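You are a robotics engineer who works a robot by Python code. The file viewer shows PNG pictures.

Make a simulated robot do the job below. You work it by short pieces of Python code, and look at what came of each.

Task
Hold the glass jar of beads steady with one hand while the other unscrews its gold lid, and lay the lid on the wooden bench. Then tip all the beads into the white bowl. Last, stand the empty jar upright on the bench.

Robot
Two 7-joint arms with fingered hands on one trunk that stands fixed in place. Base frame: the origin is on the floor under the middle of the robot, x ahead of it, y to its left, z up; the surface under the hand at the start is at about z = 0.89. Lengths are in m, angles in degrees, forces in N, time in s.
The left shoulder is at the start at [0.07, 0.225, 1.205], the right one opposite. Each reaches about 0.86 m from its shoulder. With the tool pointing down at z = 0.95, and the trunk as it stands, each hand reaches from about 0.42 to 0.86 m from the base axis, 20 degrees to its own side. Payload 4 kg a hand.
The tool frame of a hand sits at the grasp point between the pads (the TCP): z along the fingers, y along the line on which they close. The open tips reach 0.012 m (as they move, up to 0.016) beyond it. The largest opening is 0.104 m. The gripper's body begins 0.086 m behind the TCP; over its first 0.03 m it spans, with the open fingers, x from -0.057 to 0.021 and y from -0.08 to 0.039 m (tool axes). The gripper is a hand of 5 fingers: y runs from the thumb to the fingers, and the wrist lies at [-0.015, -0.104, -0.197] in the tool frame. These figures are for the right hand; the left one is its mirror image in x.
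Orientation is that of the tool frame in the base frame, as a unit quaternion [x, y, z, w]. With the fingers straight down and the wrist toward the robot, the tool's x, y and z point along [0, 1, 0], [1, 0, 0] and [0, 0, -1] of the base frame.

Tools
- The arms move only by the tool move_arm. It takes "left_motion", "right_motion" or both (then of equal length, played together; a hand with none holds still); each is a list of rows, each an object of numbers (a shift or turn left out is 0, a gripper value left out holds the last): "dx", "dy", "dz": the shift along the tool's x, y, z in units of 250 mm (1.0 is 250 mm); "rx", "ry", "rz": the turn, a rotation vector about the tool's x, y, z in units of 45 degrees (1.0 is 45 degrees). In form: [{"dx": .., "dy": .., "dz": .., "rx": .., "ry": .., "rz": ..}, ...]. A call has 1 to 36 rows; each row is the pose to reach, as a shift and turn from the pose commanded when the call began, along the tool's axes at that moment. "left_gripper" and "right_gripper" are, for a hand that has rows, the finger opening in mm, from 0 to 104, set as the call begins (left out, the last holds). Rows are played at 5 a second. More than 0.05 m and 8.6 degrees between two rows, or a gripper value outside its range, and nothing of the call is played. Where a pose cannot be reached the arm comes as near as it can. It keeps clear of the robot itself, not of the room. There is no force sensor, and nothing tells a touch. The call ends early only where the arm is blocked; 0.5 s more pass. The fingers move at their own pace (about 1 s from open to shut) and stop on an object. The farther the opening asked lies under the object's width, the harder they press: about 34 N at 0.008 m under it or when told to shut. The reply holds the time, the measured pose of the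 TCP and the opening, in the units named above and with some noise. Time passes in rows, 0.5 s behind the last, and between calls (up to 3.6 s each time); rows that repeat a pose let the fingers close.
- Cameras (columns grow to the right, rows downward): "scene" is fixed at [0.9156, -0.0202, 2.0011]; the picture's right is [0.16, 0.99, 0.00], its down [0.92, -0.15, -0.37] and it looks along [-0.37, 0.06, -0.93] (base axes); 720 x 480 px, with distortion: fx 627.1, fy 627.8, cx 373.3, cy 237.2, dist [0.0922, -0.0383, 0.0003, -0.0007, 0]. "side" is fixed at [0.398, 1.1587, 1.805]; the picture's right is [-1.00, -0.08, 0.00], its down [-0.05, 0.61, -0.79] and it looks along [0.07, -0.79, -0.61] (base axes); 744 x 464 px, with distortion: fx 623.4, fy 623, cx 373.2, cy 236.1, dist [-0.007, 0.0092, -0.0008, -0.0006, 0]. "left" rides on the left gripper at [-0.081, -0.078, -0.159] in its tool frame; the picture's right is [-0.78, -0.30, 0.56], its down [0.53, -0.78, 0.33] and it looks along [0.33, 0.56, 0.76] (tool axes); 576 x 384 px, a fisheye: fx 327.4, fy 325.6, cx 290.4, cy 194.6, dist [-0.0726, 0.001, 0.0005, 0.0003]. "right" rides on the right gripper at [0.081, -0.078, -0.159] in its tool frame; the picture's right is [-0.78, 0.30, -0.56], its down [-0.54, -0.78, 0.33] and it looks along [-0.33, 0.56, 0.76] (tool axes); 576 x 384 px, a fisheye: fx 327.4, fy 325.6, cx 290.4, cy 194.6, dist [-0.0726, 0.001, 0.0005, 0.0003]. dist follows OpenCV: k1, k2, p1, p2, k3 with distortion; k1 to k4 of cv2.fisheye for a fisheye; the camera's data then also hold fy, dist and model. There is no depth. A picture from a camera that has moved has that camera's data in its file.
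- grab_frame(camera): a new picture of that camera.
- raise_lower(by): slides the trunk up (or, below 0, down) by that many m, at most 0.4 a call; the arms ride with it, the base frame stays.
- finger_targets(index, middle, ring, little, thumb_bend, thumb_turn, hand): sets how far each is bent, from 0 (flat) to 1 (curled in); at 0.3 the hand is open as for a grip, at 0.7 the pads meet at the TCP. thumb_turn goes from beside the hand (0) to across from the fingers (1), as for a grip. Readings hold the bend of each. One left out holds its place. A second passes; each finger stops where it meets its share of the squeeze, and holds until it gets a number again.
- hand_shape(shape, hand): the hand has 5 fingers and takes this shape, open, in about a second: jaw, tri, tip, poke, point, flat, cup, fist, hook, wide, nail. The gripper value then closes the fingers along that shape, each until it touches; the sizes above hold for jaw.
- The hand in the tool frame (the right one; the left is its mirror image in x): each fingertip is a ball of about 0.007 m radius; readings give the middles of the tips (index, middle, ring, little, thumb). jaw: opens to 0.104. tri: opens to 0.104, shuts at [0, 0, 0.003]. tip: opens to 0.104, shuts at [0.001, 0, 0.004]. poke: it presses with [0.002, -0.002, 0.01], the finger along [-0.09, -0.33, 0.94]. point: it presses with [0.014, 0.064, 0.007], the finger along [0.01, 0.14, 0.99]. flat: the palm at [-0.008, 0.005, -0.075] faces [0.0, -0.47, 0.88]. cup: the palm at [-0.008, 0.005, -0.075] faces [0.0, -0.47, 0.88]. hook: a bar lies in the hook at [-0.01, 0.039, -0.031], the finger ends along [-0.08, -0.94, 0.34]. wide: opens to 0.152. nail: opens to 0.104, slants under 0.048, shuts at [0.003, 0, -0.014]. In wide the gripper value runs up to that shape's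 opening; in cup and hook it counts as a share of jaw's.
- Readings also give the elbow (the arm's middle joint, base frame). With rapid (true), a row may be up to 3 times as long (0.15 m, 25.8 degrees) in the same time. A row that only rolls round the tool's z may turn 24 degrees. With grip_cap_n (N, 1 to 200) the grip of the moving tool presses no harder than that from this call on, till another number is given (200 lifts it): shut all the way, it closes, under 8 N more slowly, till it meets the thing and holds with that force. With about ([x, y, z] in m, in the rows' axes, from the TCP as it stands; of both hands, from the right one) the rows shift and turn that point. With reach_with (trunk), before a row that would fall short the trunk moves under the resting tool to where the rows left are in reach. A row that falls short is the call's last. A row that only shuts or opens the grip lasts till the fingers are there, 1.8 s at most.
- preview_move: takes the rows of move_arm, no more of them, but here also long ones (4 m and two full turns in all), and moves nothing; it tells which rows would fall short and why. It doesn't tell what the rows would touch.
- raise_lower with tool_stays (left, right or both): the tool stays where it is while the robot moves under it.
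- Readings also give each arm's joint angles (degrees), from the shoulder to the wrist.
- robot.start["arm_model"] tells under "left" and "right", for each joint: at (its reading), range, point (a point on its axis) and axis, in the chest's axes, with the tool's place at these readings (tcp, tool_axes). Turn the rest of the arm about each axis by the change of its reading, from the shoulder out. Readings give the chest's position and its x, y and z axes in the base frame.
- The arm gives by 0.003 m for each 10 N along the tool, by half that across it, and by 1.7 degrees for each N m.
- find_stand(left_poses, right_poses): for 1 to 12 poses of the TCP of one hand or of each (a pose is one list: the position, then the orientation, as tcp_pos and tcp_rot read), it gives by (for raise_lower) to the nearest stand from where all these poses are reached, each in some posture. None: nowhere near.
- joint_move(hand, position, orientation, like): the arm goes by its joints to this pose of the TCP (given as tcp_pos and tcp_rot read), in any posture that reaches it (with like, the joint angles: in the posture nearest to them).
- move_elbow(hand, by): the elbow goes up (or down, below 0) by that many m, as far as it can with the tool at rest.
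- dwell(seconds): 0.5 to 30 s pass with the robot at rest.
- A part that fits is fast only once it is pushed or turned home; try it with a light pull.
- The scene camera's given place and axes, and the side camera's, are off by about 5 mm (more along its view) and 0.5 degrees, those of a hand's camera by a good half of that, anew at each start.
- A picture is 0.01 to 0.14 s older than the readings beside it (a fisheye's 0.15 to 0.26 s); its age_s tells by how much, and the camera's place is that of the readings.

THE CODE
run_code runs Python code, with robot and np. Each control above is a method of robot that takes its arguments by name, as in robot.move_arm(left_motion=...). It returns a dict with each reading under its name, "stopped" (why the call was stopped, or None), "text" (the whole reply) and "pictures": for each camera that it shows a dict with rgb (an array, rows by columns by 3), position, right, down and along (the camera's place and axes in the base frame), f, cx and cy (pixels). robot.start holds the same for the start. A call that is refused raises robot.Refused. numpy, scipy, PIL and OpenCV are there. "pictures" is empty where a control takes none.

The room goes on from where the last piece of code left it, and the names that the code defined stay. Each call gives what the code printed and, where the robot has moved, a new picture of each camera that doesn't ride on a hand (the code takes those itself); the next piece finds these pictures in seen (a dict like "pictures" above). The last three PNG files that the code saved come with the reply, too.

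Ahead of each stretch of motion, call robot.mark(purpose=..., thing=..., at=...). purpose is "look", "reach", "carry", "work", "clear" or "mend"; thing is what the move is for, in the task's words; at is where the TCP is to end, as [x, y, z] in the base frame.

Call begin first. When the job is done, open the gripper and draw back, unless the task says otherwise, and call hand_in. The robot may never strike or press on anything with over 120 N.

Request:
begin()

```text
The code runs in /workdir/runs/start0.
clock: 0.0
left_tcp_pos: [0.4092, 0.349, 1.2788]
left_tcp_rot: [0.706, 0.708, 0.0, 0.0]
left_finger_gap: 0.1038
left_shape: jaw
left_bend: [0.3, 0.3, 0.3, 0.3, 0.3, 0.97]
left_fingertips: [[-0.0058, 0.0588, 0.003], [0.0114, 0.0595, 0.0045], [0.0284, 0.0597, 0.0006], [0.0434, 0.0569, -0.0189], [-0.0001, -0.0594, 0.0023]]
left_joint angles: [10.1, 116.2, 27.0, 113.3, 110.6, -78.9, 33.4]
left_elbow: [0.061, 0.514, 1.3584]
right_tcp_pos: [0.5987, -0.0879, 1.1972]
right_tcp_rot: [0.707, 0.707, 0.0, 0.0]
right_finger_gap: 0.1037
right_shape: jaw
right_bend: [0.3, 0.3, 0.3, 0.3, 0.3, 0.97]
right_fingertips: [[0.0066, 0.0576, 0.0036], [-0.011, 0.0595, 0.0036], [-0.0283, 0.0584, 0.0002], [-0.0428, 0.057, -0.0192], [0.0004, -0.0591, 0.0021]]
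right_joint angles: [98.3, 25.8, -67.5, 90.1, -115.9, 98.2, -122.7]
right_elbow: [0.3693, -0.3533, 1.2568]
trunk travel left (down, up): [-0.7, 0.24]
chest position: [-0.0006, 0.0001, 1.2053]
chest axes: [[1.0, 0.0004, -0.0002], [-0.0004, 1.0, -0.0001], [0.0002, 0.0001, 1.0]]
at 0 s; pictures: scene, side
```

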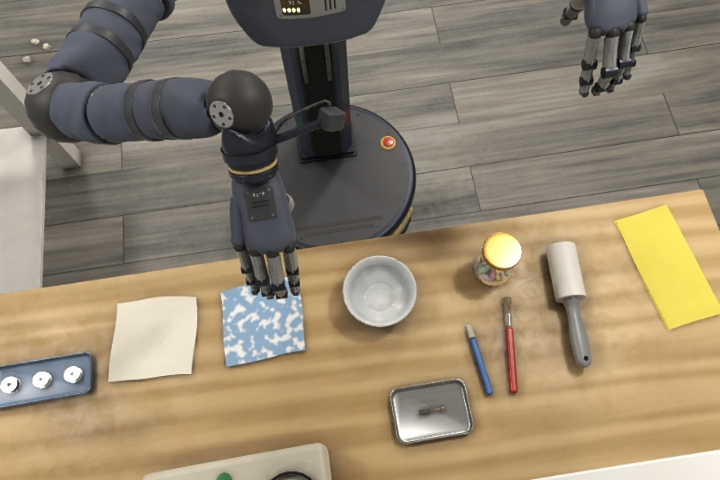

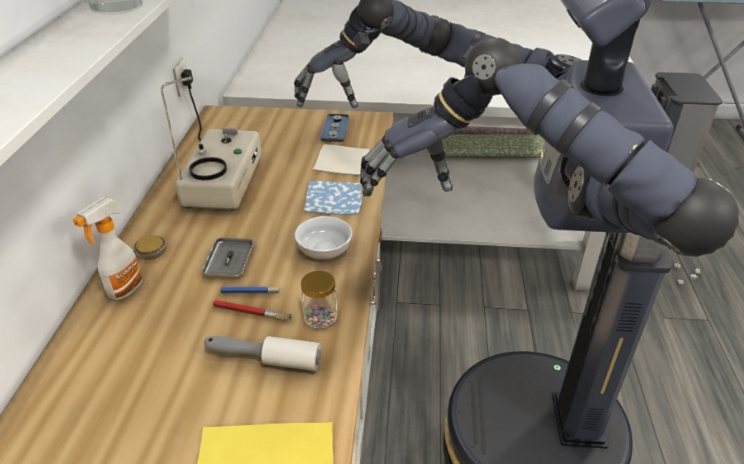

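```python
import numpy as np, cv2, json
from PIL import Image
s=robot.start
print(s.keys())
for k,v in s.items():
    if k not in('pictures',): print(k, v)
for c,p in s['pictures'].items():
    print(c,{k:v for k,v in p.items() if k!='rgb'})
sc=s['pictures']['scene']['rgb']; sd=s['pictures']['side']['rgb']
def crop(im,x0,y0,x1,y1,k,name):
    Image.fromarray(im[y0:y1,x0:x1]).resize(((x1-x0)*k,(y1-y0)*k),Image.BICUBIC).save(name)
crop(sc,330,200,610,400,4,'a.png')
crop(sd,260,200,400,380,6,'b.png')
```

```text
dict_keys(['stopped', 'text', 'clock', 'left_tcp_pos', 'left_tcp_rot', 'left_finger_gap', 'left_shape', 'left_bend', 'left_fingertips', 'left_joint angles', 'left_elbow', 'right_tcp_pos', 'right_tcp_rot', 'right_finger_gap', 'right_shape', 'right_bend', 'right_fingertips', 'right_joint angles', 'right_elbow', 'trunk travel left (down, up)', 'chest position', 'chest axes', 'pictures', 'arm_model'])
stopped None
text clock: 0.0
left_tcp_pos: [0.4092, 0.349, 1.2788]
left_tcp_rot: [0.706, 0.708, 0.0, 0.0]
left_finger_gap: 0.1038
left_shape: jaw
left_bend: [0.3, 0.3, 0.3, 0.3, 0.3, 0.97]
left_fingertips: [[-0.0058, 0.0588, 0.003], [0.0114, 0.0595, 0.0045], [0.0284, 0.0597, 0.0006], [0.0434, 0.0569, -0.0189], [-0.0001, -0.0594, 0.0023]]
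left_joint angles: [10.1, 116.2, 27.0, 113.3, 110.6, -78.9, 33.4]
left_elbow: [0.061, 0.514, 1.3584]
right_tcp_pos: [0.5987, -0.0879, 1.1972]
right_tcp_rot: [0.707, 0.707, 0.0, 0.0]
right_finger_gap: 0.1037
right_shape: jaw
right_bend: [0.3, 0.3, 0.3, 0.3, 0.3, 0.97]
right_fingertips: [[0.0066, 0.0576, 0.0036], [-0.011, 0.0595, 0.0036], [-0.0283, 0.0584, 0.0002], [-0.0428, 0.057, -0.0192], [0.0004, -0.0591, 0.0021]]
right_joint angles: [98.3, 25.8, -67.5, 90.1, -115.9, 98.2, -122.7]
right_elbow: [0.3693, -0.3533, 1.2568]
trunk travel left (down, up): [-0.7, 0.24]
chest position: [-0.0006, 0.0001, 1.2053]
chest axes: [[1.0, 0.0004, -0.0002], [-0.0004, 1.0, -0.0001], [0.0002, 0.0001, 1.0]]
clock 0.0
left_tcp_pos [0.4092, 0.349, 1.2788]
left_tcp_rot [0.706, 0.708, 0.0, 0.0]
left_finger_gap 0.1038
left_shape jaw
left_bend [0.3, 0.3, 0.3, 0.3, 0.3, 0.97]
left_fingertips [[-0.0058, 0.0588, 0.003], [0.0114, 0.0595, 0.0045], [0.0284, 0.0597, 0.0006], [0.0434, 0.0569, -0.0189], [-0.0001, -0.0594, 0.0023]]
left_joint angles [10.1, 116.2, 27.0, 113.3, 110.6, -78.9, 33.4]
left_elbow [0.061, 0.514, 1.3584]
right_tcp_pos [0.5987, -0.0879, 1.1972]
right_tcp_rot [0.707, 0.707, 0.0, 0.0]
right_finger_gap 0.1037
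right_shape jaw
right_bend [0.3, 0.3, 0.3, 0.3, 0.3, 0.97]
right_fingertips [[0.0066, 0.0576, 0.0036], [-0.011, 0.0595, 0.0036], [-0.0283, 0.0584, 0.0002], [-0.0428, 0.057, -0.0192], [0.0004, -0.0591, 0.0021]]
right_joint angles [98.3, 25.8, -67.5, 90.1, -115.9, 98.2, -122.7]
right_elbow [0.3693, -0.3533, 1.2568]
trunk travel left (down, up) [-0.7, 0.24]
chest position [-0.0006, 0.0001, 1.2053]
chest axes [[1.0, 0.0004, -0.0002], [-0.0004, 1.0, -0.0001], [0.0002, 0.0001, 1.0]]
arm_model {'left': {'at': [10.08, 116.22, 27.01, 113.34, 110.62, -78.88, 33.42], 'range': [[-66.0, 170.0], [-23.0, 147.0], [-147.0, 147.0], [2.0, 144.0], [-164.0, 164.0], [-115.0, 115.0], [-172.0, 172.0]], 'point': [[0.0698, 0.1549, 0.0001], [0.0698, 0.2249, 0.0001], [0.0621, 0.3137, 0.0432], [0.0604, 0.5169, 0.1548], [0.1418, 0.4782, 0.2009], [0.3042, 0.3645, 0.2724], [0.3373, 0.3645, 0.2285]], 'axis': [[0.0, -1.0, -0.0001], [0.9845, 0.0, 0.1752], [0.0774, -0.8971, -0.4351], [0.5871, 0.3937, -0.7073], [-0.7705, 0.5396, -0.3392], [-0.439, -0.8351, -0.3314], [-0.602, -0.0005, 0.7985]], 'slides': [False, False, False, False, False, False, False], 'tcp': [0.4087, 0.3495, 0.0752], 'tool_axes': [[-0.001, 1.0, -0.0002], [1.0, 0.001, 0.0003], [0.0003, -0.0002, -1.0]]}, 'right': {'at': [98.26, 25.83, -67.53, 90.14, -115.89, 98.19, -122.72], 'range': [[-66.0, 170.0], [-23.0, 147.0], [-147.0, 147.0], [2.0, 144.0], [-164.0, 164.0], [-115.0, 115.0], [-172.0, 172.0]], 'point': [[0.0698, -0.1551, 0.0001], [0.0698, -0.2251, 0.0001], [0.158, -0.2683, 0.0129], [0.3706, -0.3523, 0.0515], [0.4223, -0.2784, 0.0974], [0.4942, -0.1028, 0.1893], [0.5273, -0.1028, 0.1453]], 'axis': [[0.0, -1.0, -0.0001], [0.1439, 0.0001, -0.9896], [0.8907, -0.4357, 0.1295], [-0.2978, -0.3441, 0.8905], [0.3412, 0.8328, 0.4359], [-0.6721, 0.5404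, -0.5063], [0.6019, 0.0004, -0.7986]], 'slides': [False, False, False, False, False, False, False], 'tcp': [0.5987, -0.0877, -0.008], 'tool_axes': [[-0.0004, 1.0, 0.0002], [1.0, 0.0004, 0.0001], [0.0001, 0.0002, -1.0]]}}
scene {'position': array([ 0.9156, -0.0202,  2.0011]), 'right': array([0.1569, 0.9876, 0.    ]), 'down': array([ 0.9171, -0.1457, -0.371 ]), 'along': array([-0.3664,  0.0582, -0.9286]), 'f': 627.1, 'cx': 373.3, 'cy': 237.2, 'fy': 627.8, 'dist': array([ 0.0922, -0.0383,  0.0003, -0.0007,  0.    ]), 'model': 'radial', 'age_s': 0.1}
right {'position': array([ 0.5198, -0.0076,  1.3553]), 'right': array([ 0.298 , -0.776 ,  0.5558]), 'down': array([-0.7764, -0.5358, -0.3319]), 'along': array([ 0.5554, -0.3326, -0.7622]), 'f': 327.4, 'cx': 290.4, 'cy': 194.6, 'fy': 325.6, 'dist': array([-0.0726,  0.001 ,  0.0005,  0.0003]), 'model': 'fisheye', 'age_s': 0.224}
left {'position': array([0.3302, 0.269 , 1.439 ]), 'right': array([-0.2944, -0.7774, -0.5559]), 'down': array([-0.7781,  0.5327, -0.3329]), 'along': array([ 0.5549,  0.3345, -0.7617]), 'f': 327.4, 'cx': 290.4, 'cy': 194.6, 'fy': 325.6, 'dist': array([-0.0726,  0.001 ,  0.0005,  0.0003]), 'model': 'fisheye', 'age_s': 0.231}
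side {'position': array([0.398 , 1.1587, 1.805 ]), 'right': array([-0.9965, -0.0832,  0.    ]), 'down': array([-0.051,  0.611, -0.79 ]), 'along': array([ 0.0657, -0.7872, -0.6132]), 'f': 623.4, 'cx': 373.2, 'cy': 236.1, 'fy': 623.0, 'dist': array([-0.007 ,  0.0092, -0.0008, -0.0006,  0.    ]), 'model': 'radial', 'age_s': 0.098}
at 0 s; pictures: a.png, b.png
```

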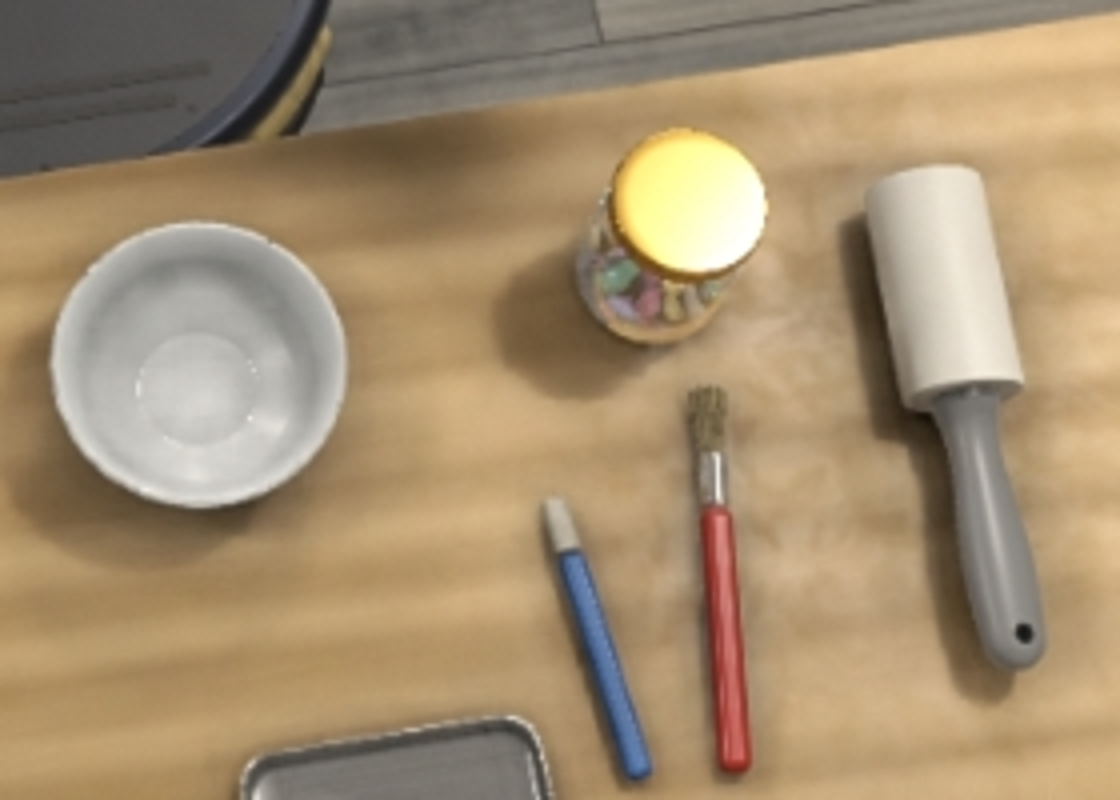

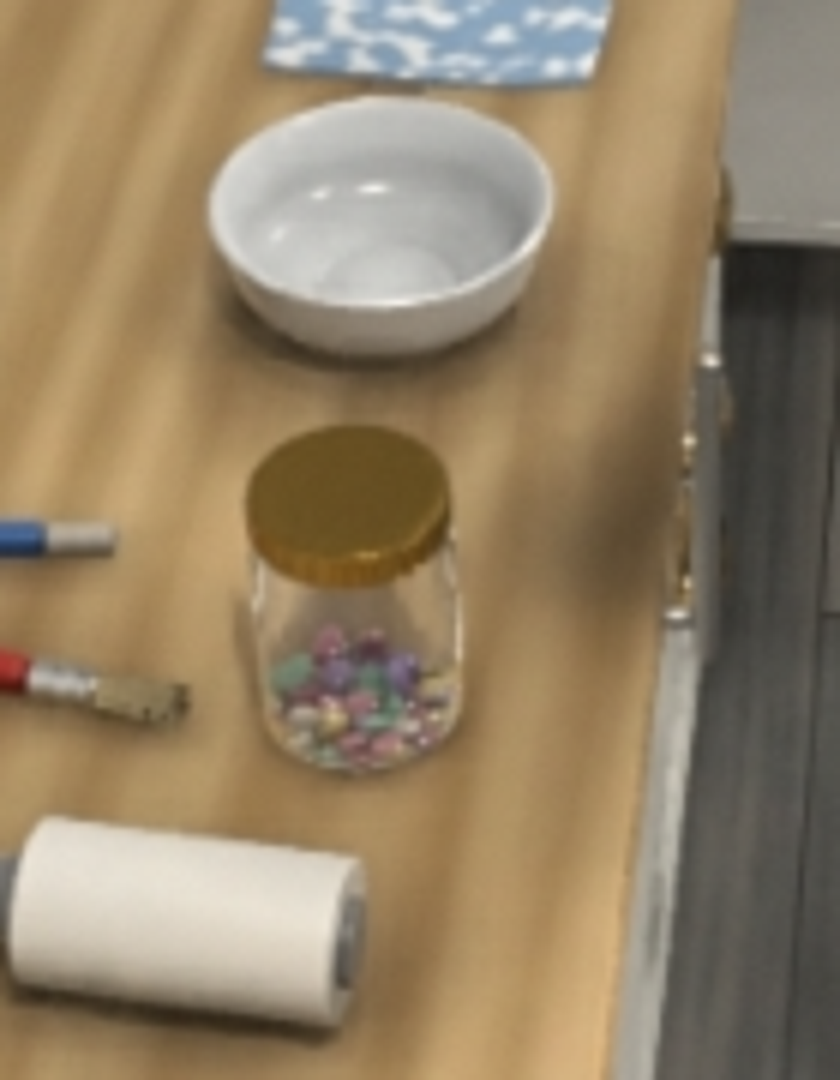

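```python
from scipy.spatial.transform import Rotation as Rot
from scipy.optimize import least_squares
np.set_printoptions(precision=4,suppress=True,linewidth=160)
def K(p): return np.array([[p['f'],0,p['cx']],[0,p['fy'],p['cy']],[0,0,1.]])
def Rc(p):
    M=np.array([p['right'],p['down'],p['along']],float)
    u,_,vt=np.linalg.svd(M); return u@vt
def ray(p,uv):
    pts=np.array(uv,float).reshape(-1,1,2)
    if p['model']=='fisheye': n=cv2.fisheye.undistortPoints(pts,K(p),np.array(p['dist'],float))
    else: n=cv2.undistortPoints(pts,K(p),np.array(p['dist'],float))
    n=n.reshape(-1,2); d=np.c_[n,np.ones(len(n))]@Rc(p)
    d/=np.linalg.norm(d,axis=1)[:,None]
    return d if np.ndim(uv)>1 else d[0]
def proj(p,X):
    X=np.array(X,float); one=X.ndim==1
    c=(X.reshape(-1,3)-p['position'])@Rc(p).T
    if p['model']=='fisheye':
        r=np.hypot(c[:,0],c[:,1]); th=np.arctan2(r,c[:,2]); k=p['dist']
        td=th*(1+k[0]*th**2+k[1]*th**4+k[2]*th**6+k[3]*th**8)
        u=np.c_[p['f']*td*c[:,0]/np.maximum(r,1e-9)+p['cx'],p['fy']*td*c[:,1]/np.maximum(r,1e-9)+p['cy']]
    else:
        u,_=cv2.projectPoints(c,np.zeros(3),np.zeros(3),K(p),np.array(p['dist'],float)); u=u.reshape(-1,2)
    return u[0] if one else u
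def onz(p,uv,z):
    d=ray(p,uv); o=np.array(p['position'])
    t=(z-o[2])/d[...,2]
    return o+d*(t[...,None] if np.ndim(t) else t)
def tri(obs):
    A=np.zeros((3,3));b=np.zeros(3)
    for p,uv in obs:
        d=ray(p,uv);M=np.eye(3)-np.outer(d,d);A+=M;b+=M@p['position']
    X=np.linalg.solve(A,b)
    return X,[proj(p,X)-uv for p,uv in obs]
P=s['pictures'];S=P['scene'];D=P['side']
def cs(x,y): return np.array([330+(x+.5)/4-.5,200+(y+.5)/4-.5])
def cd(x,y): return np.array([260+(x+.5)/6-.5,200+(y+.5)/6-.5])
print('lid',tri([(S,cs(690,199)),(D,cd(348,491))]))
print('bowl rim',tri([(S,cs(199,364)),(D,cd(381,202))]))
print('blue tip',tri([(S,cs(553,498)),(D,cd(117,538))]))
print('brush tip',tri([(S,cs(706,387)),(D,cd(186,704))]))
print('yellow corner',tri([(S,(615.5,221)),(D,(332,422))]),tri([(S,(669,329)),(D,(202,427))]))
print('cloth corner',tri([(S,(305,349)),(D,(304,210))]))
Image.fromarray(P['left']['rgb']).resize((1152,768),Image.BICUBIC).save('a.png')
Image.fromarray(P['right']['rgb']).resize((1152,768),Image.BICUBIC).save('b.png')
```

```text
lid (array([0.5776, 0.2602, 0.9882]), [array([1.5196, 2.4151]), array([ 2.3349, -0.8655])])
bowl rim (array([0.6021, 0.0425, 0.9386]), [array([1.1649, 2.0423]), array([ 1.6817, -0.6669])])
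blue tip (array([0.6764, 0.1919, 0.8967]), [array([1.5415, 2.3674]), array([ 2.2185, -0.6996])])
brush tip (array([0.6365, 0.2714, 0.8963]), [array([1.503 , 2.2387]), array([ 2.2552, -0.7378])])
yellow corner (array([0.5202, 0.5114, 0.8901]), [array([1.1174, 1.5446]), array([ 1.9434, -0.7075])]) (array([0.7379, 0.541 , 0.8923]), [array([2.6195, 2.8163]), array([ 3.653 , -0.9085])])
cloth corner (array([ 0.6741, -0.1017,  0.8971]), [array([1.0654, 1.9181]), array([ 1.4336, -0.5384])])
at 0 s; pictures: a.png, b.png
```

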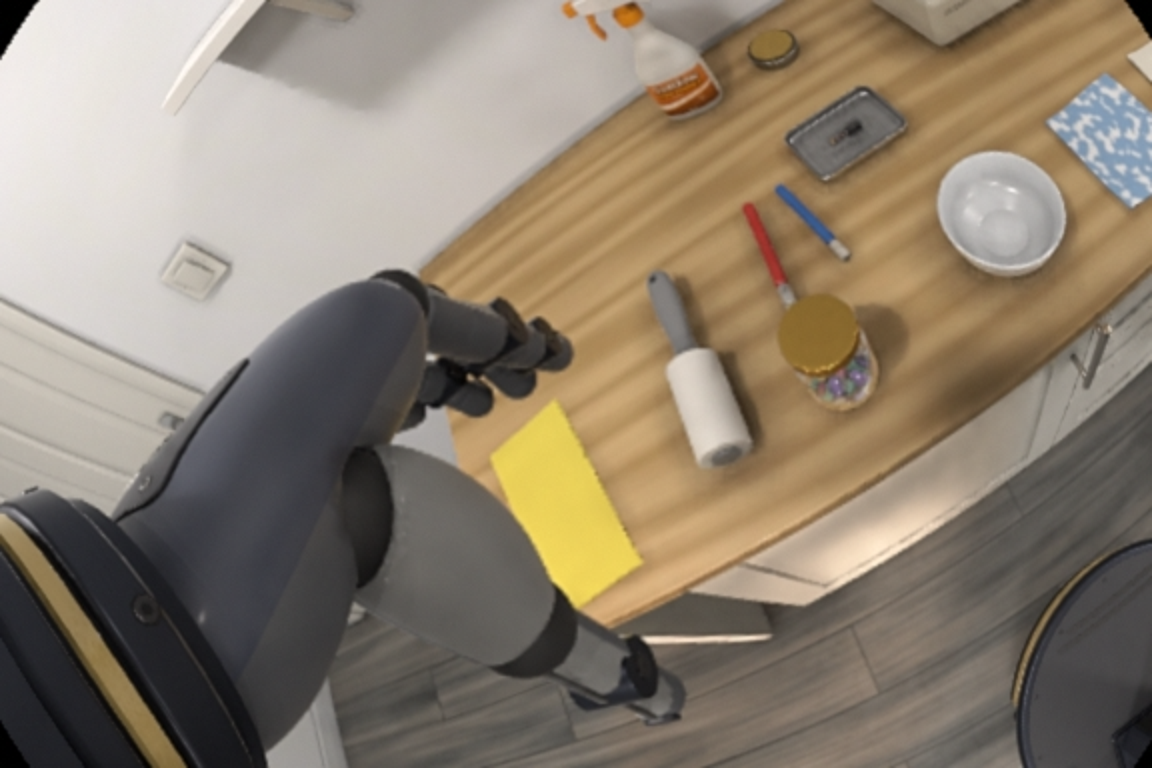

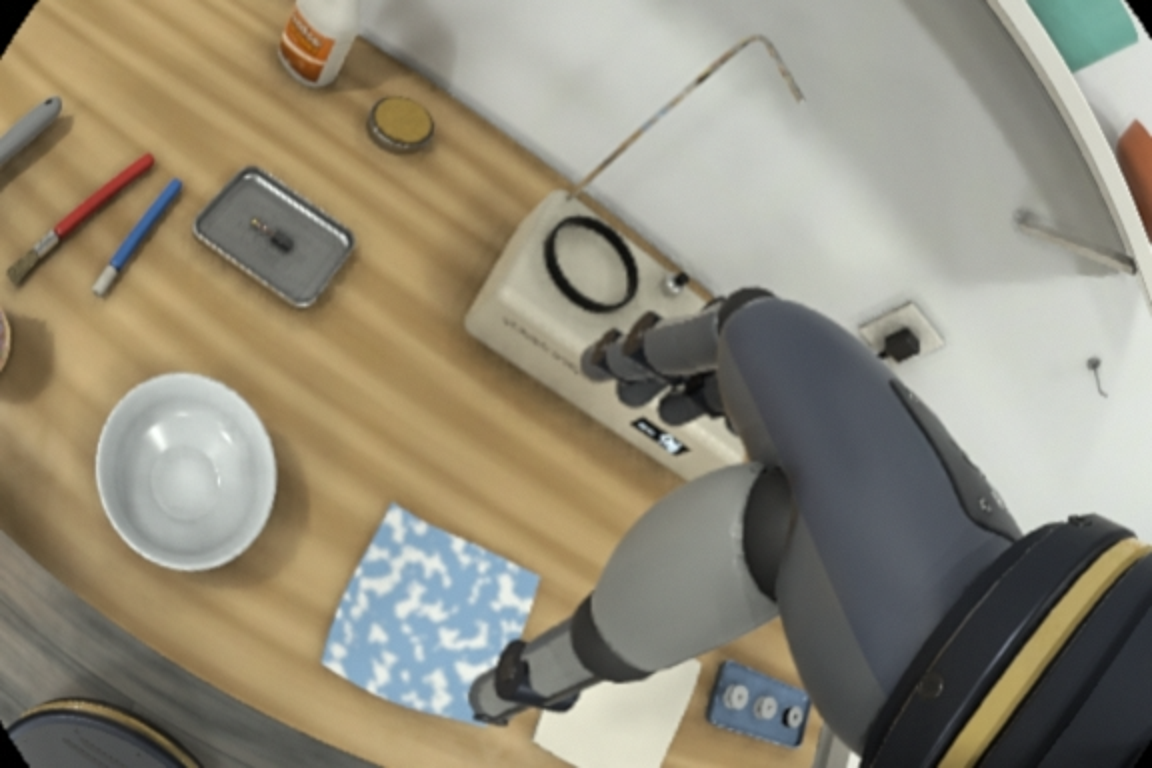

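```python
L=P['left'];R_=P['right']
def gcrop(im,x0,y0,x1,y1,k,name,step=10):
    a=np.array(Image.fromarray(im[y0:y1,x0:x1]).resize(((x1-x0)*k,(y1-y0)*k),Image.BICUBIC))
    a=np.ascontiguousarray(a)
    for x in range((x0//step+1)*step,x1,step):
        X=int((x-x0+.5)*k); cv2.line(a,(X,0),(X,8),(255,0,0),1); cv2.putText(a,str(x),(X-12,20),0,.35,(255,0,0),1)
    for y in range((y0//step+1)*step,y1,step):
        Y=int((y-y0+.5)*k); cv2.line(a,(0,Y),(8,Y),(255,0,0),1); cv2.putText(a,str(y),(10,Y+4),0,.35,(255,0,0),1)
    Image.fromarray(a).save(name)
gcrop(L['rgb'],310,30,576,250,5,'a.png')
gcrop(R_['rgb'],0,40,290,370,4,'b.png')
gcrop(D['rgb'],190,140,390,380,5,'c.png')
```

```text
at 0 s; pictures: a.png, b.png, c.png
```

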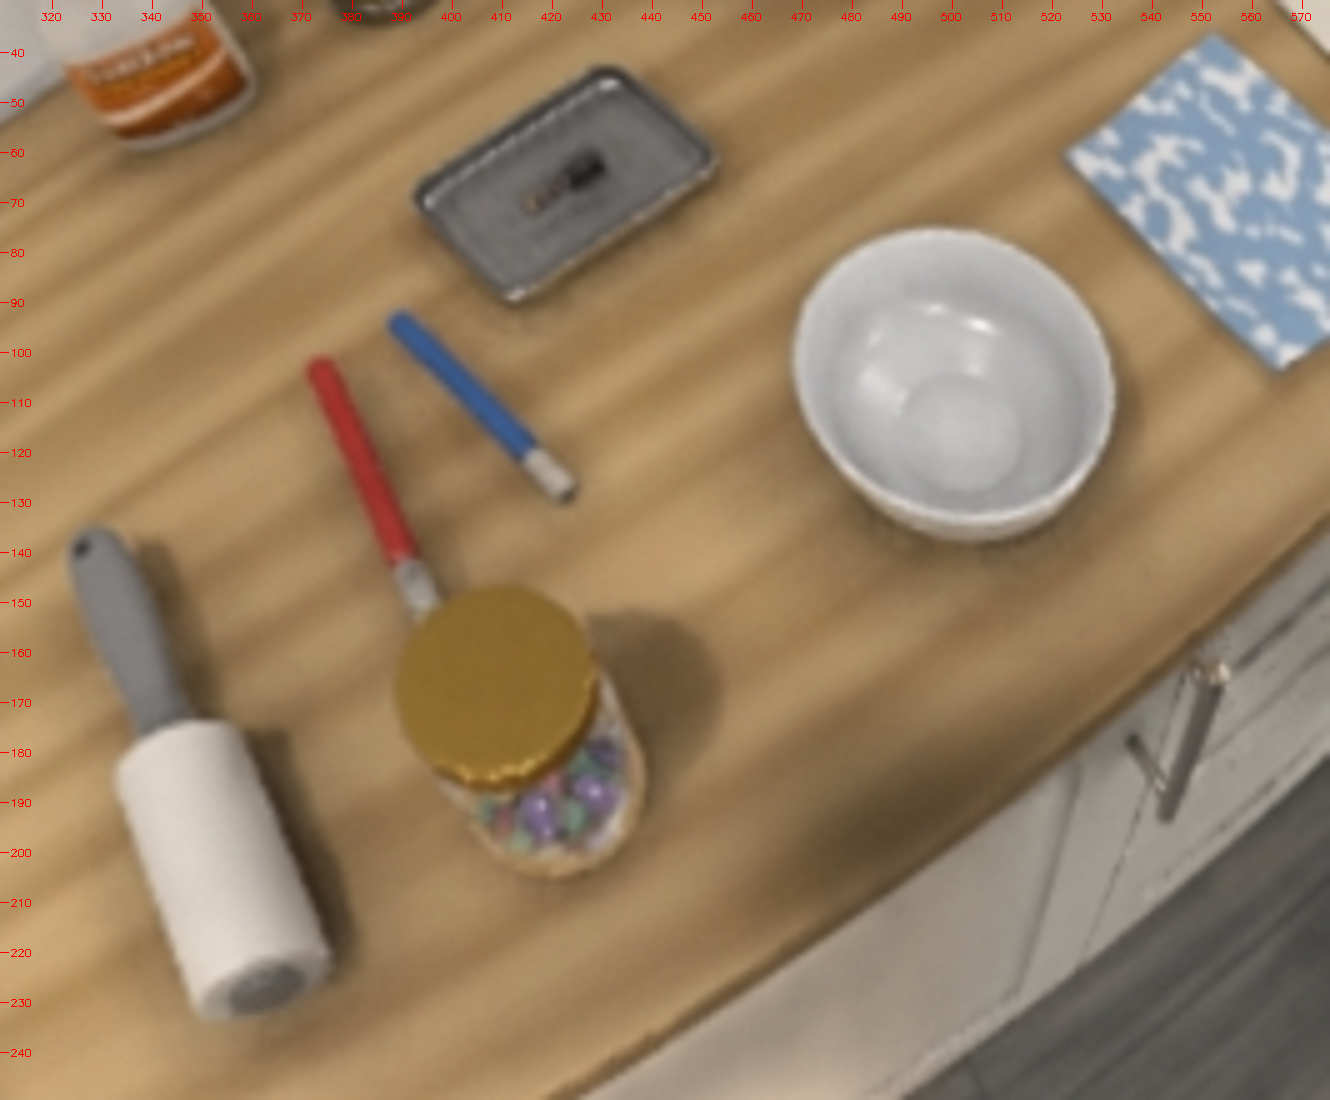

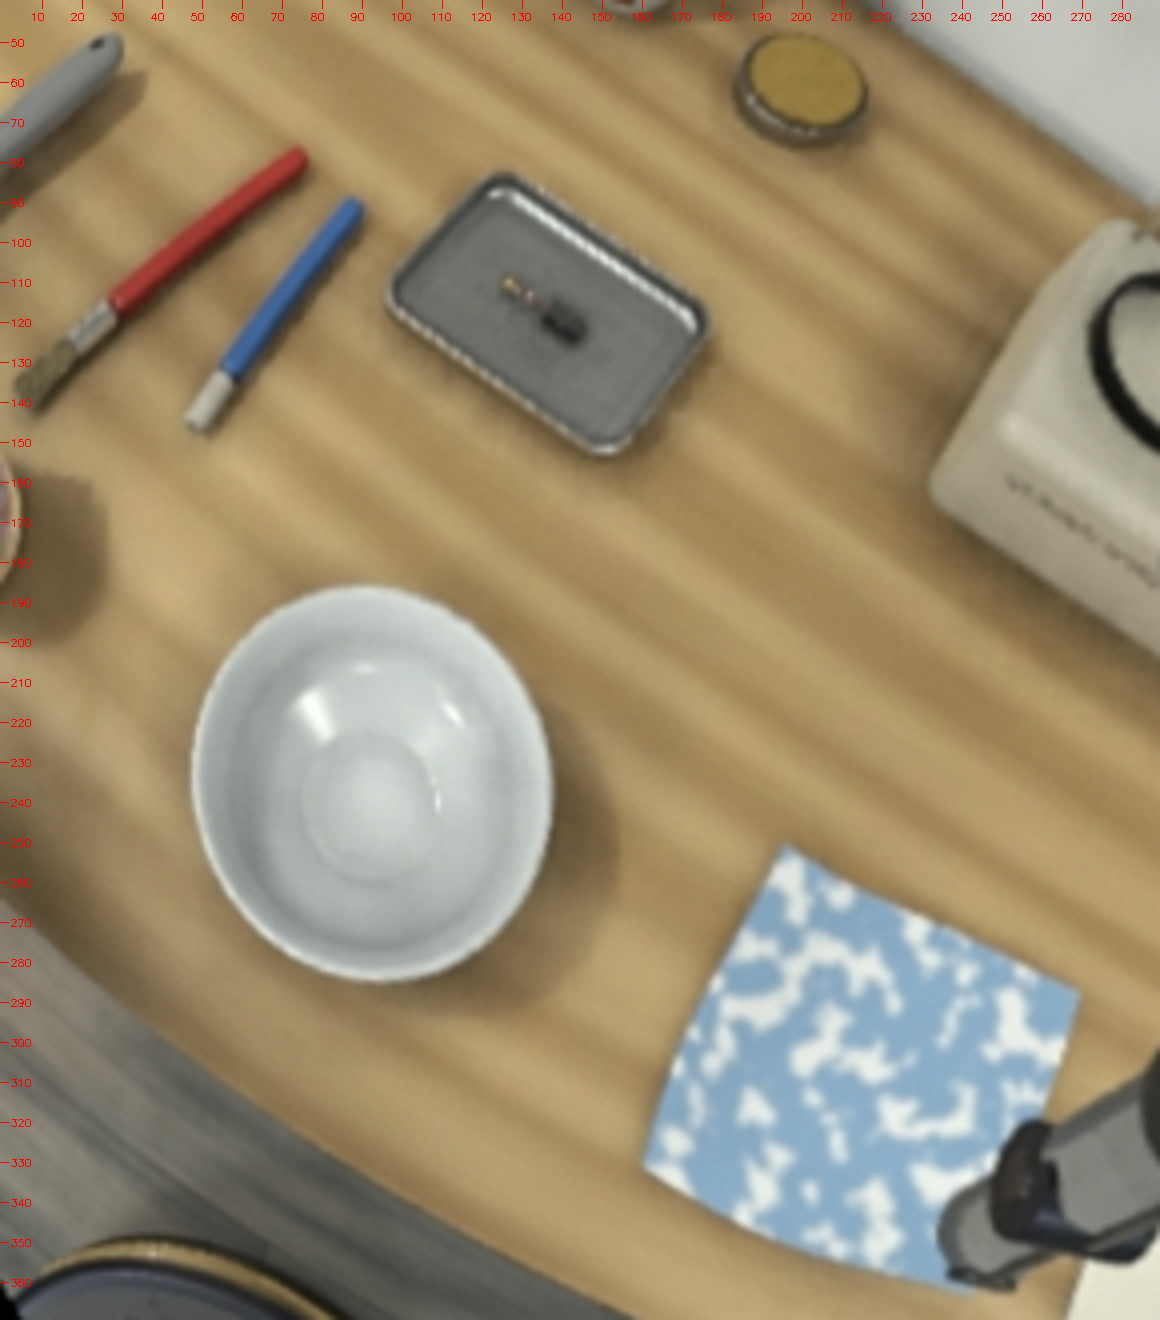

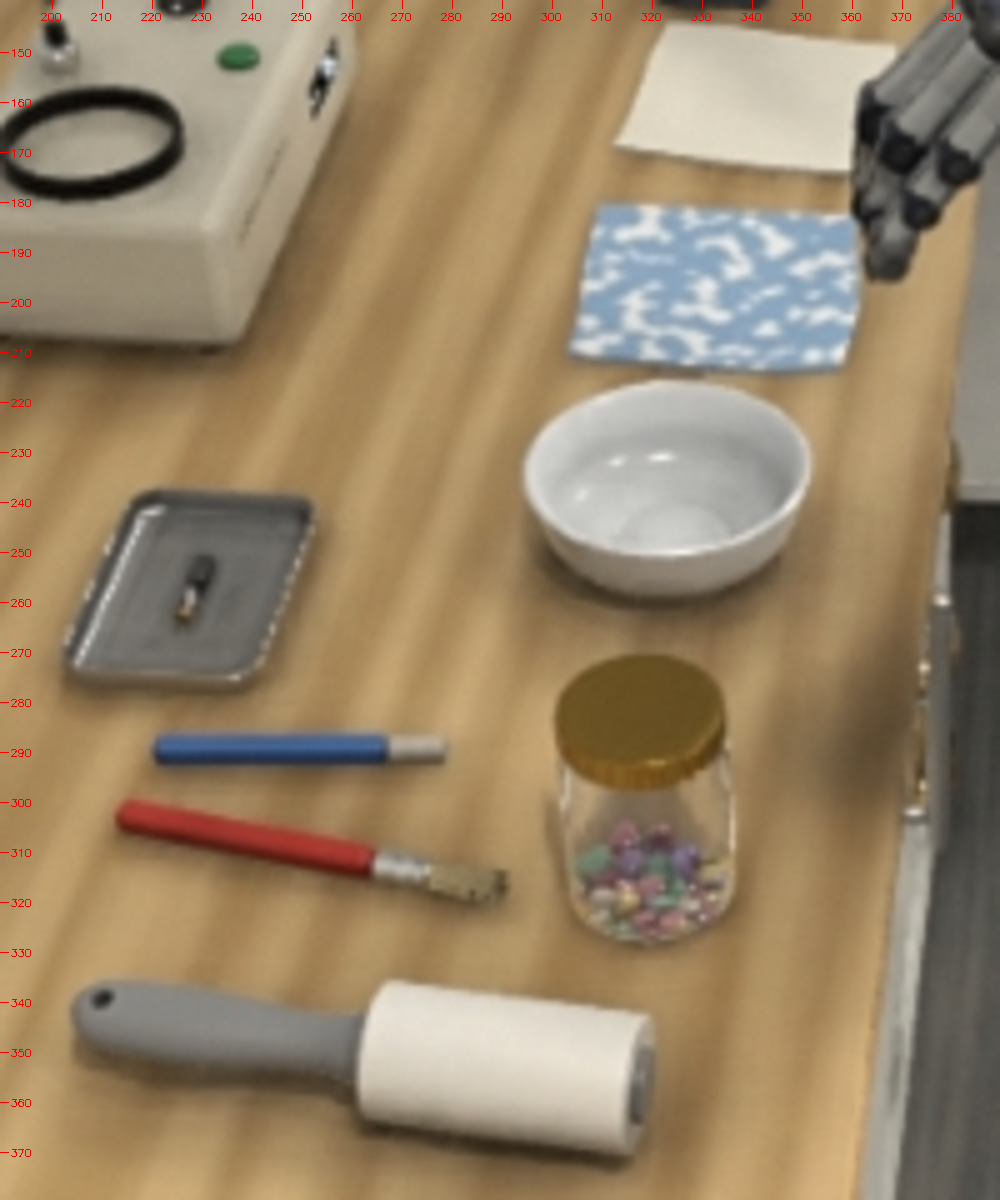

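```python
gcrop(S['rgb'],210,220,470,450,5,'a.png')
gcrop(S['rgb'],450,195,720,410,5,'b.png')
```

```text
at 0 s; pictures: a.png, b.png
```

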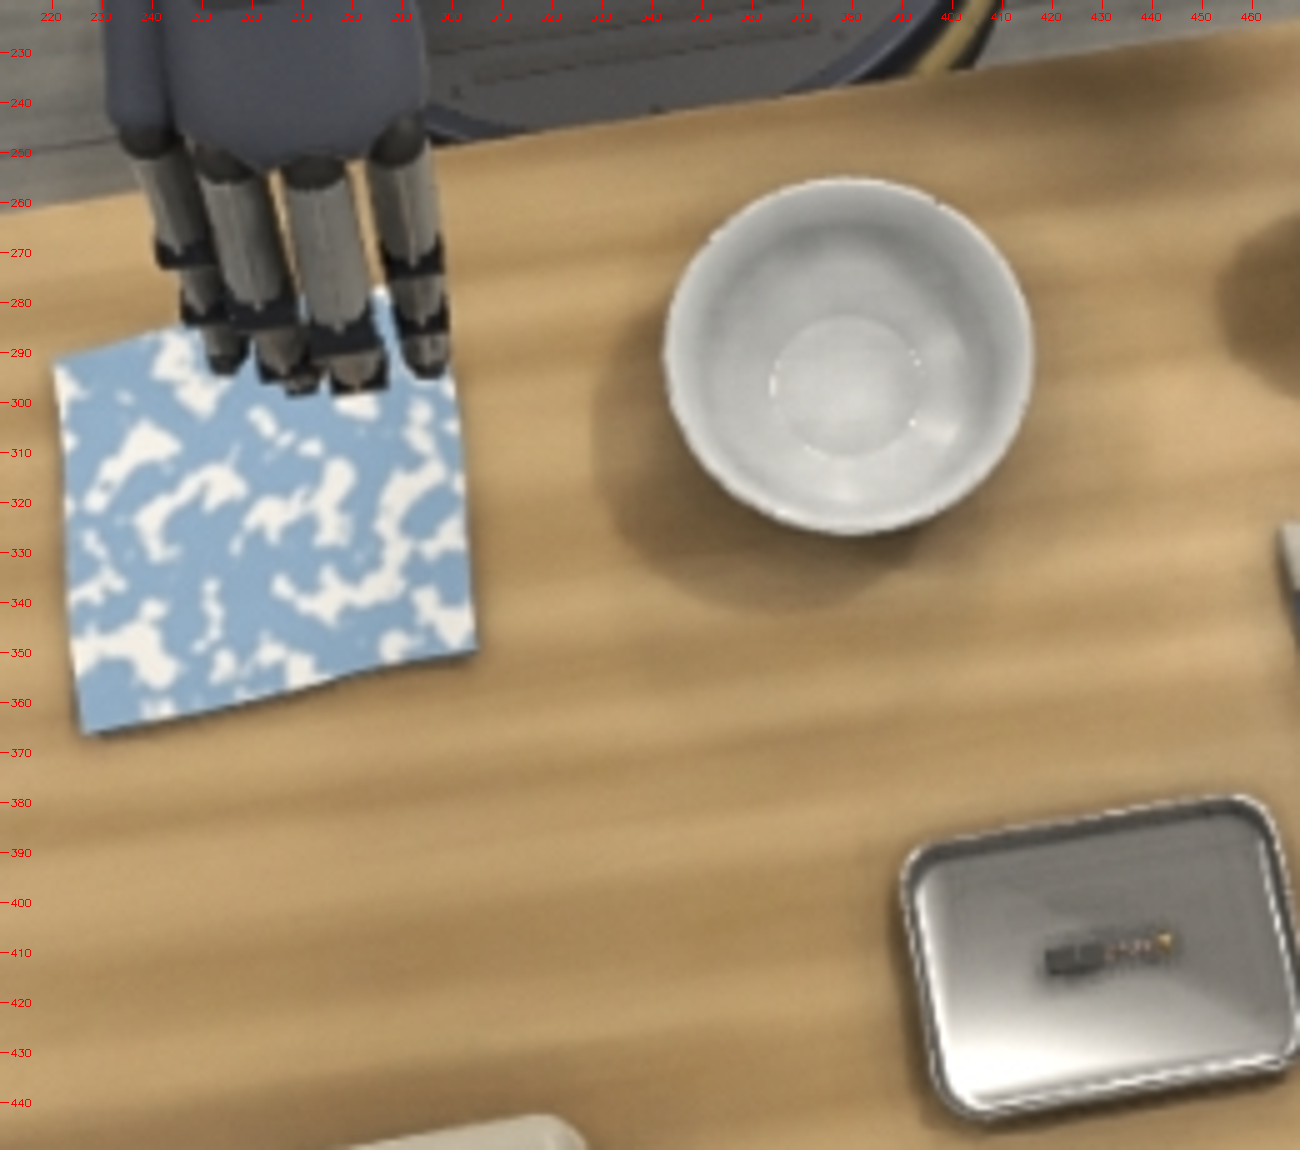

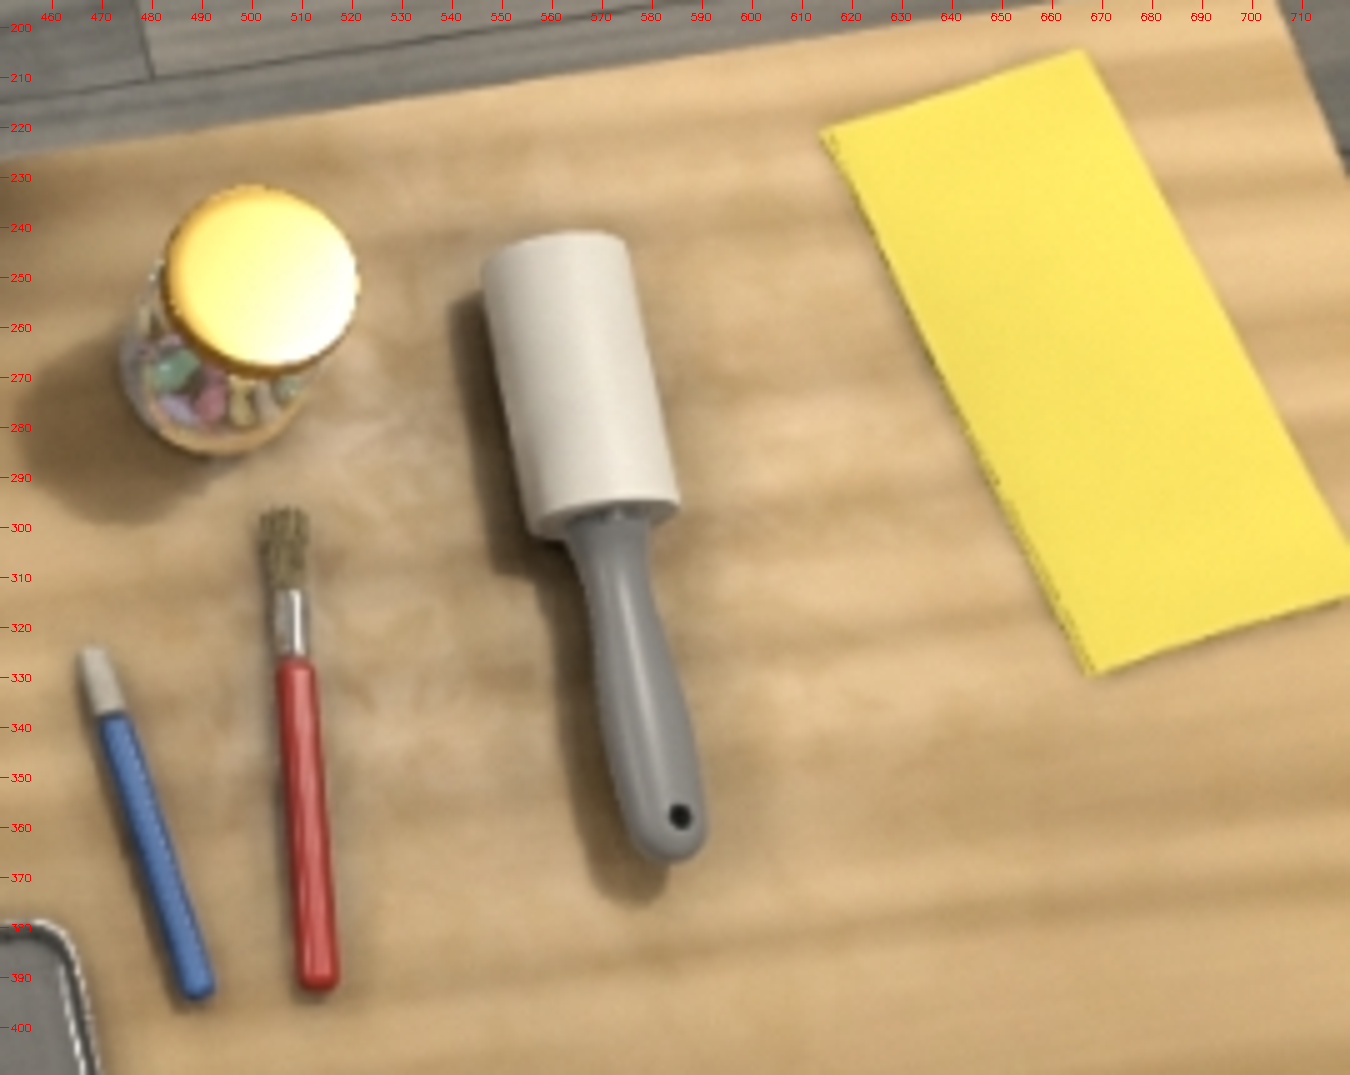

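```python
def mk(x0,y0,k): return lambda x,y: np.array([x0+x/k-.5,y0+y/k-.5])
l=mk(310,30,5); r=mk(0,40,4); d=mk(190,140,5); s1=mk(210,220,5); s2=mk(450,195,5); l2=mk(0,0,2)
pts={
'hole':{'S':s2(680,816),'D':d(102,999),'L':l(81,547),'R':r(97,44)},
'cloth1':{'S':s1(477,650),'D':d(570,352),'L':l(1064,153),'R':r(785,843)},
'cloth2':{'S':s1(82,734),'D':d(598,205),'L':l(1213,32),'R':r(1081,992)},
'cloth3':{'D':d(843,366),'L':l(1281,371),'R':r(642,1165)},
'bluej':{'S':s2(112,714),'D':d(388,748),'L':l(528,455),'R':r(227,374)},
'bluee':{'S':s2(199,992),'D':d(156,749),'L':l(397,319),'R':r(355,205)},
'redj':{'S':s2(295,659),'D':d(373,862),'L':l(404,560),'R':r(114,307)},
'rede':{'S':s2(319,985),'D':d(120,814),'L':l(320,363),'R':r(301,155)},
'bit':{'S':s1(1164,941),'D':d(183,615),'L':l(531,205),'R':r(509,285)},
'yel1':{'S':s2(820,130),'L':l2(642,563),'D':(332,422)},
'yel2':{'S':s2(1093,675),'L':l2(556,400),'D':(202,427.5)},
'lid':{'S':s2(264,275),'D':d(640,710),'L':l(495,679)},
'tin':{'D':(149.5,243.5),'L':l2(772,44),'R':r(803,78)},
}
cams0={'S':S,'D':D,'L':L,'R':R_}
def adj(p,x):
    q=dict(p); M=Rc(p); Rr=Rot.from_rotvec(x[3:]).as_matrix()
    M2=(Rr@M).copy()
    q['right'],q['down'],q['along']=M2; q['position']=np.array(p['position'])+M.T@x[:3]
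    return q
names=list(pts)
X0=np.array([tri([(cams0[c],np.array(uv)) for c,uv in pts[n].items()])[0] for n in names])
sig={'S':(.005,.005,.008,.0087),'D':(.005,.005,.008,.0087),'L':(.003,.003,.004,.005),'R':(.003,.003,.004,.005)}
def res(v):
    out=[];cc={}
    for i,c in enumerate(cams0):
        x=v[6*i:6*i+6];cc[c]=adj(cams0[c],x);g=sig[c]
        out+=list(x/np.array([g[0],g[1],g[2],g[3],g[3],g[3]]))
    X=v[24:].reshape(-1,3)
    for n,Xi in zip(names,X):
        for c,uv in pts[n].items(): out+=list((proj(cc[c],Xi)-uv)/.5)
    return np.array(out)
o=least_squares(res,np.r_[np.zeros(24),X0.ravel()],loss='soft_l1',f_scale=2)
corr={c:o.x[6*i:6*i+6] for i,c in enumerate(cams0)}
print(corr); print(np.round(res(o.x)[24:]*.5,1))
for n,Xi in zip(names,o.x[24:].reshape(-1,3)):print(n,Xi)
C={c:adj(cams0[c],corr[c]) for c in cams0}
def circ(c,r,n=120):
    t=np.linspace(0,2*np.pi,n);return np.c_[c[0]+r*np.cos(t),c[1]+r*np.sin(t),np.full(n,c[2])]
def fitcirc(obs,x0):
    def f(x):
        return np.concatenate([np.linalg.norm(onz(p,np.array(uv),x[2])[:,:2]-x[:2],axis=1)-x[3] for p,uv in obs])
    o=least_squares(f,x0);return o.x,o.fun
print('bowl',fitcirc([(C['S'],[s1(663,352),s1(1034,352),s1(850,176),s1(850,536)]),(C['D'],[d(524,472),d(812,466),d(672,379),d(660,558)]),(C['R'],[r(191,775),r(553,795),r(365,585),r(380,982)]),(C['L'],[l(793,355),l(1115,400),l(935,227)])],[.6,.04,.94,.06]))
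print('lid',fitcirc([(C['S'],[s2(360,285),s2(250,184),s2(166,270),s2(270,368)]),(C['D'],[d(556,715),d(724,705),d(645,654),d(640,765)]),(C['L'],[l(395,685),l(505,585),l(596,665),l(495,776)])],[.58,.26,.99,.03]))
print('edge',onz(C['S'],np.array([s1(0,215),s1(1300,25),s2(0,160),s2(1100,8)]),.89))
print('roller',onz(C['S'],np.array([s2(483,270),s2(625,240),s2(530,530),s2(681,500)]),.915))
```

```text
{'S': array([ 0.0004,  0.0008, -0.0025,  0.0012, -0.0051, -0.0003]), 'D': array([ 0.0018,  0.001 ,  0.0027,  0.0018, -0.0029,  0.0002]), 'L': array([ 0.0011,  0.0014,  0.0035,  0.0023,  0.0001, -0.0009]), 'R': array([ 0.0021, -0.0011, -0.0031,  0.0005, -0.0002, -0.0014])}
[-0.  -0.2 -0.2 -0.   0.2  0.2  0.1 -0.2 -0.2 -0.3 -0.5  0.1  0.   0.1  0.  -0.1  0.   0.   0.3  0.1  0.1  0.   0.1 -0.2 -0.   0.  -0.2 -0.1  0.   0.2  0.2
  0.2 -0.2 -0.1  0.6 -0.2 -0.4  0.   0.2  0.   0.1 -0.1  0.   0.   0.1  0.   0.1  0.3 -0.  -0.3  0.3  0.3 -0.3 -0.1  0.  -0.   0.1 -0.1 -0.3  0.1  0.2  0.2
  0.1 -0.2  0.   0.4  0.2 -0.4  0.1 -0.1  0.2 -0.2  0.3 -0.1 -0.2  0.1 -0.2  0.1 -0.4 -0.4  0.3  0.2 -0.3  0.1  0.1 -0.1 -0.4  0.1 -0.  -0.2 -0.4  0.3  0.1
  0.2]
hole [0.7683 0.3753 0.9238]
cloth1 [ 0.6732 -0.0986  0.8928]
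cloth2 [ 0.6799 -0.2377  0.8905]
cloth3 [ 0.5346 -0.0998  0.8918]
bluej [0.7    0.1985 0.8952]
bluee [0.7981 0.2067 0.8946]
redj [0.691  0.2669 0.8961]
rede [0.802  0.2476 0.8954]
bit [0.8095 0.1217 0.8956]
yel1 [0.5182 0.5151 0.8896]
yel2 [0.7371 0.5448 0.8897]
lid [0.5759 0.2648 0.9861]
tin [0.9982 0.0817 0.9074]
bowl (array([0.5991, 0.0465, 0.9372, 0.0658]), array([-0.0005,  0.    , -0.0002,  0.0007, -0.0005, -0.0005,  0.0011,  0.0006,  0.0001, -0.0003, -0.0008,  0.0007,  0.0003, -0.0006, -0.0003]))
lid (array([0.576 , 0.2646, 0.9866, 0.033 ]), array([ 0.0005,  0.001 , -0.0001,  0.0008, -0.0002, -0.0006, -0.0008, -0.0007,  0.0001, -0.0004,  0.0009, -0.0004]))
edge [[ 0.4826 -0.2544  0.89  ]
 [ 0.4837  0.2424  0.89  ]
 [ 0.4817  0.2037  0.89  ]
 [ 0.4862  0.6342  0.89  ]]
roller [[0.5626 0.3652 0.915 ]
 [0.5592 0.4195 0.915 ]
 [0.6613 0.3556 0.915 ]
 [0.6587 0.4113 0.915 ]]
at 0 s; pictures: none, as the robot has not moved
```

```python
def overlay(p,curves,box,k,name=None):
    x0,y0,x1,y1=box
    a=np.ascontiguousarray(np.array(Image.fromarray(p['rgb'][y0:y1,x0:x1]).resize(((x1-x0)*k,(y1-y0)*k),Image.BICUBIC)))
    for X,col in curves:
        u=(proj(p,np.atleast_2d(X))-[x0,y0]+.5)*k
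        for q in u: cv2.circle(a,(int(q[0]),int(q[1])),1,col,-1)
    if name: Image.fromarray(a).save(name)
    return a
J=np.array([.576,.2647])
cur=[(circ([*J,.9866],.0325,60),(255,0,0)),(circ([*J,.972],.0325,60),(0,0,255)),(circ([*J,.955],.035,60),(0,255,0)),(circ([*J,.90],.035,60),(0,255,255)),(circ([*J,.89],.03,60),(255,0,255))]
a=overlay(C['D'],cur,(290,262,350,337),12);b=overlay(C['D'],[],(290,262,350,337),12)
Image.fromarray(np.hstack([a,b])).save('a.png')
a=overlay(C['L'],cur,(380,140,450,212),10);b=overlay(C['S'],cur,(465,222,535,294),10)
Image.fromarray(np.hstack([a,b])).save('b.png')
```

```text
at 0 s; pictures: a.png, b.png
```

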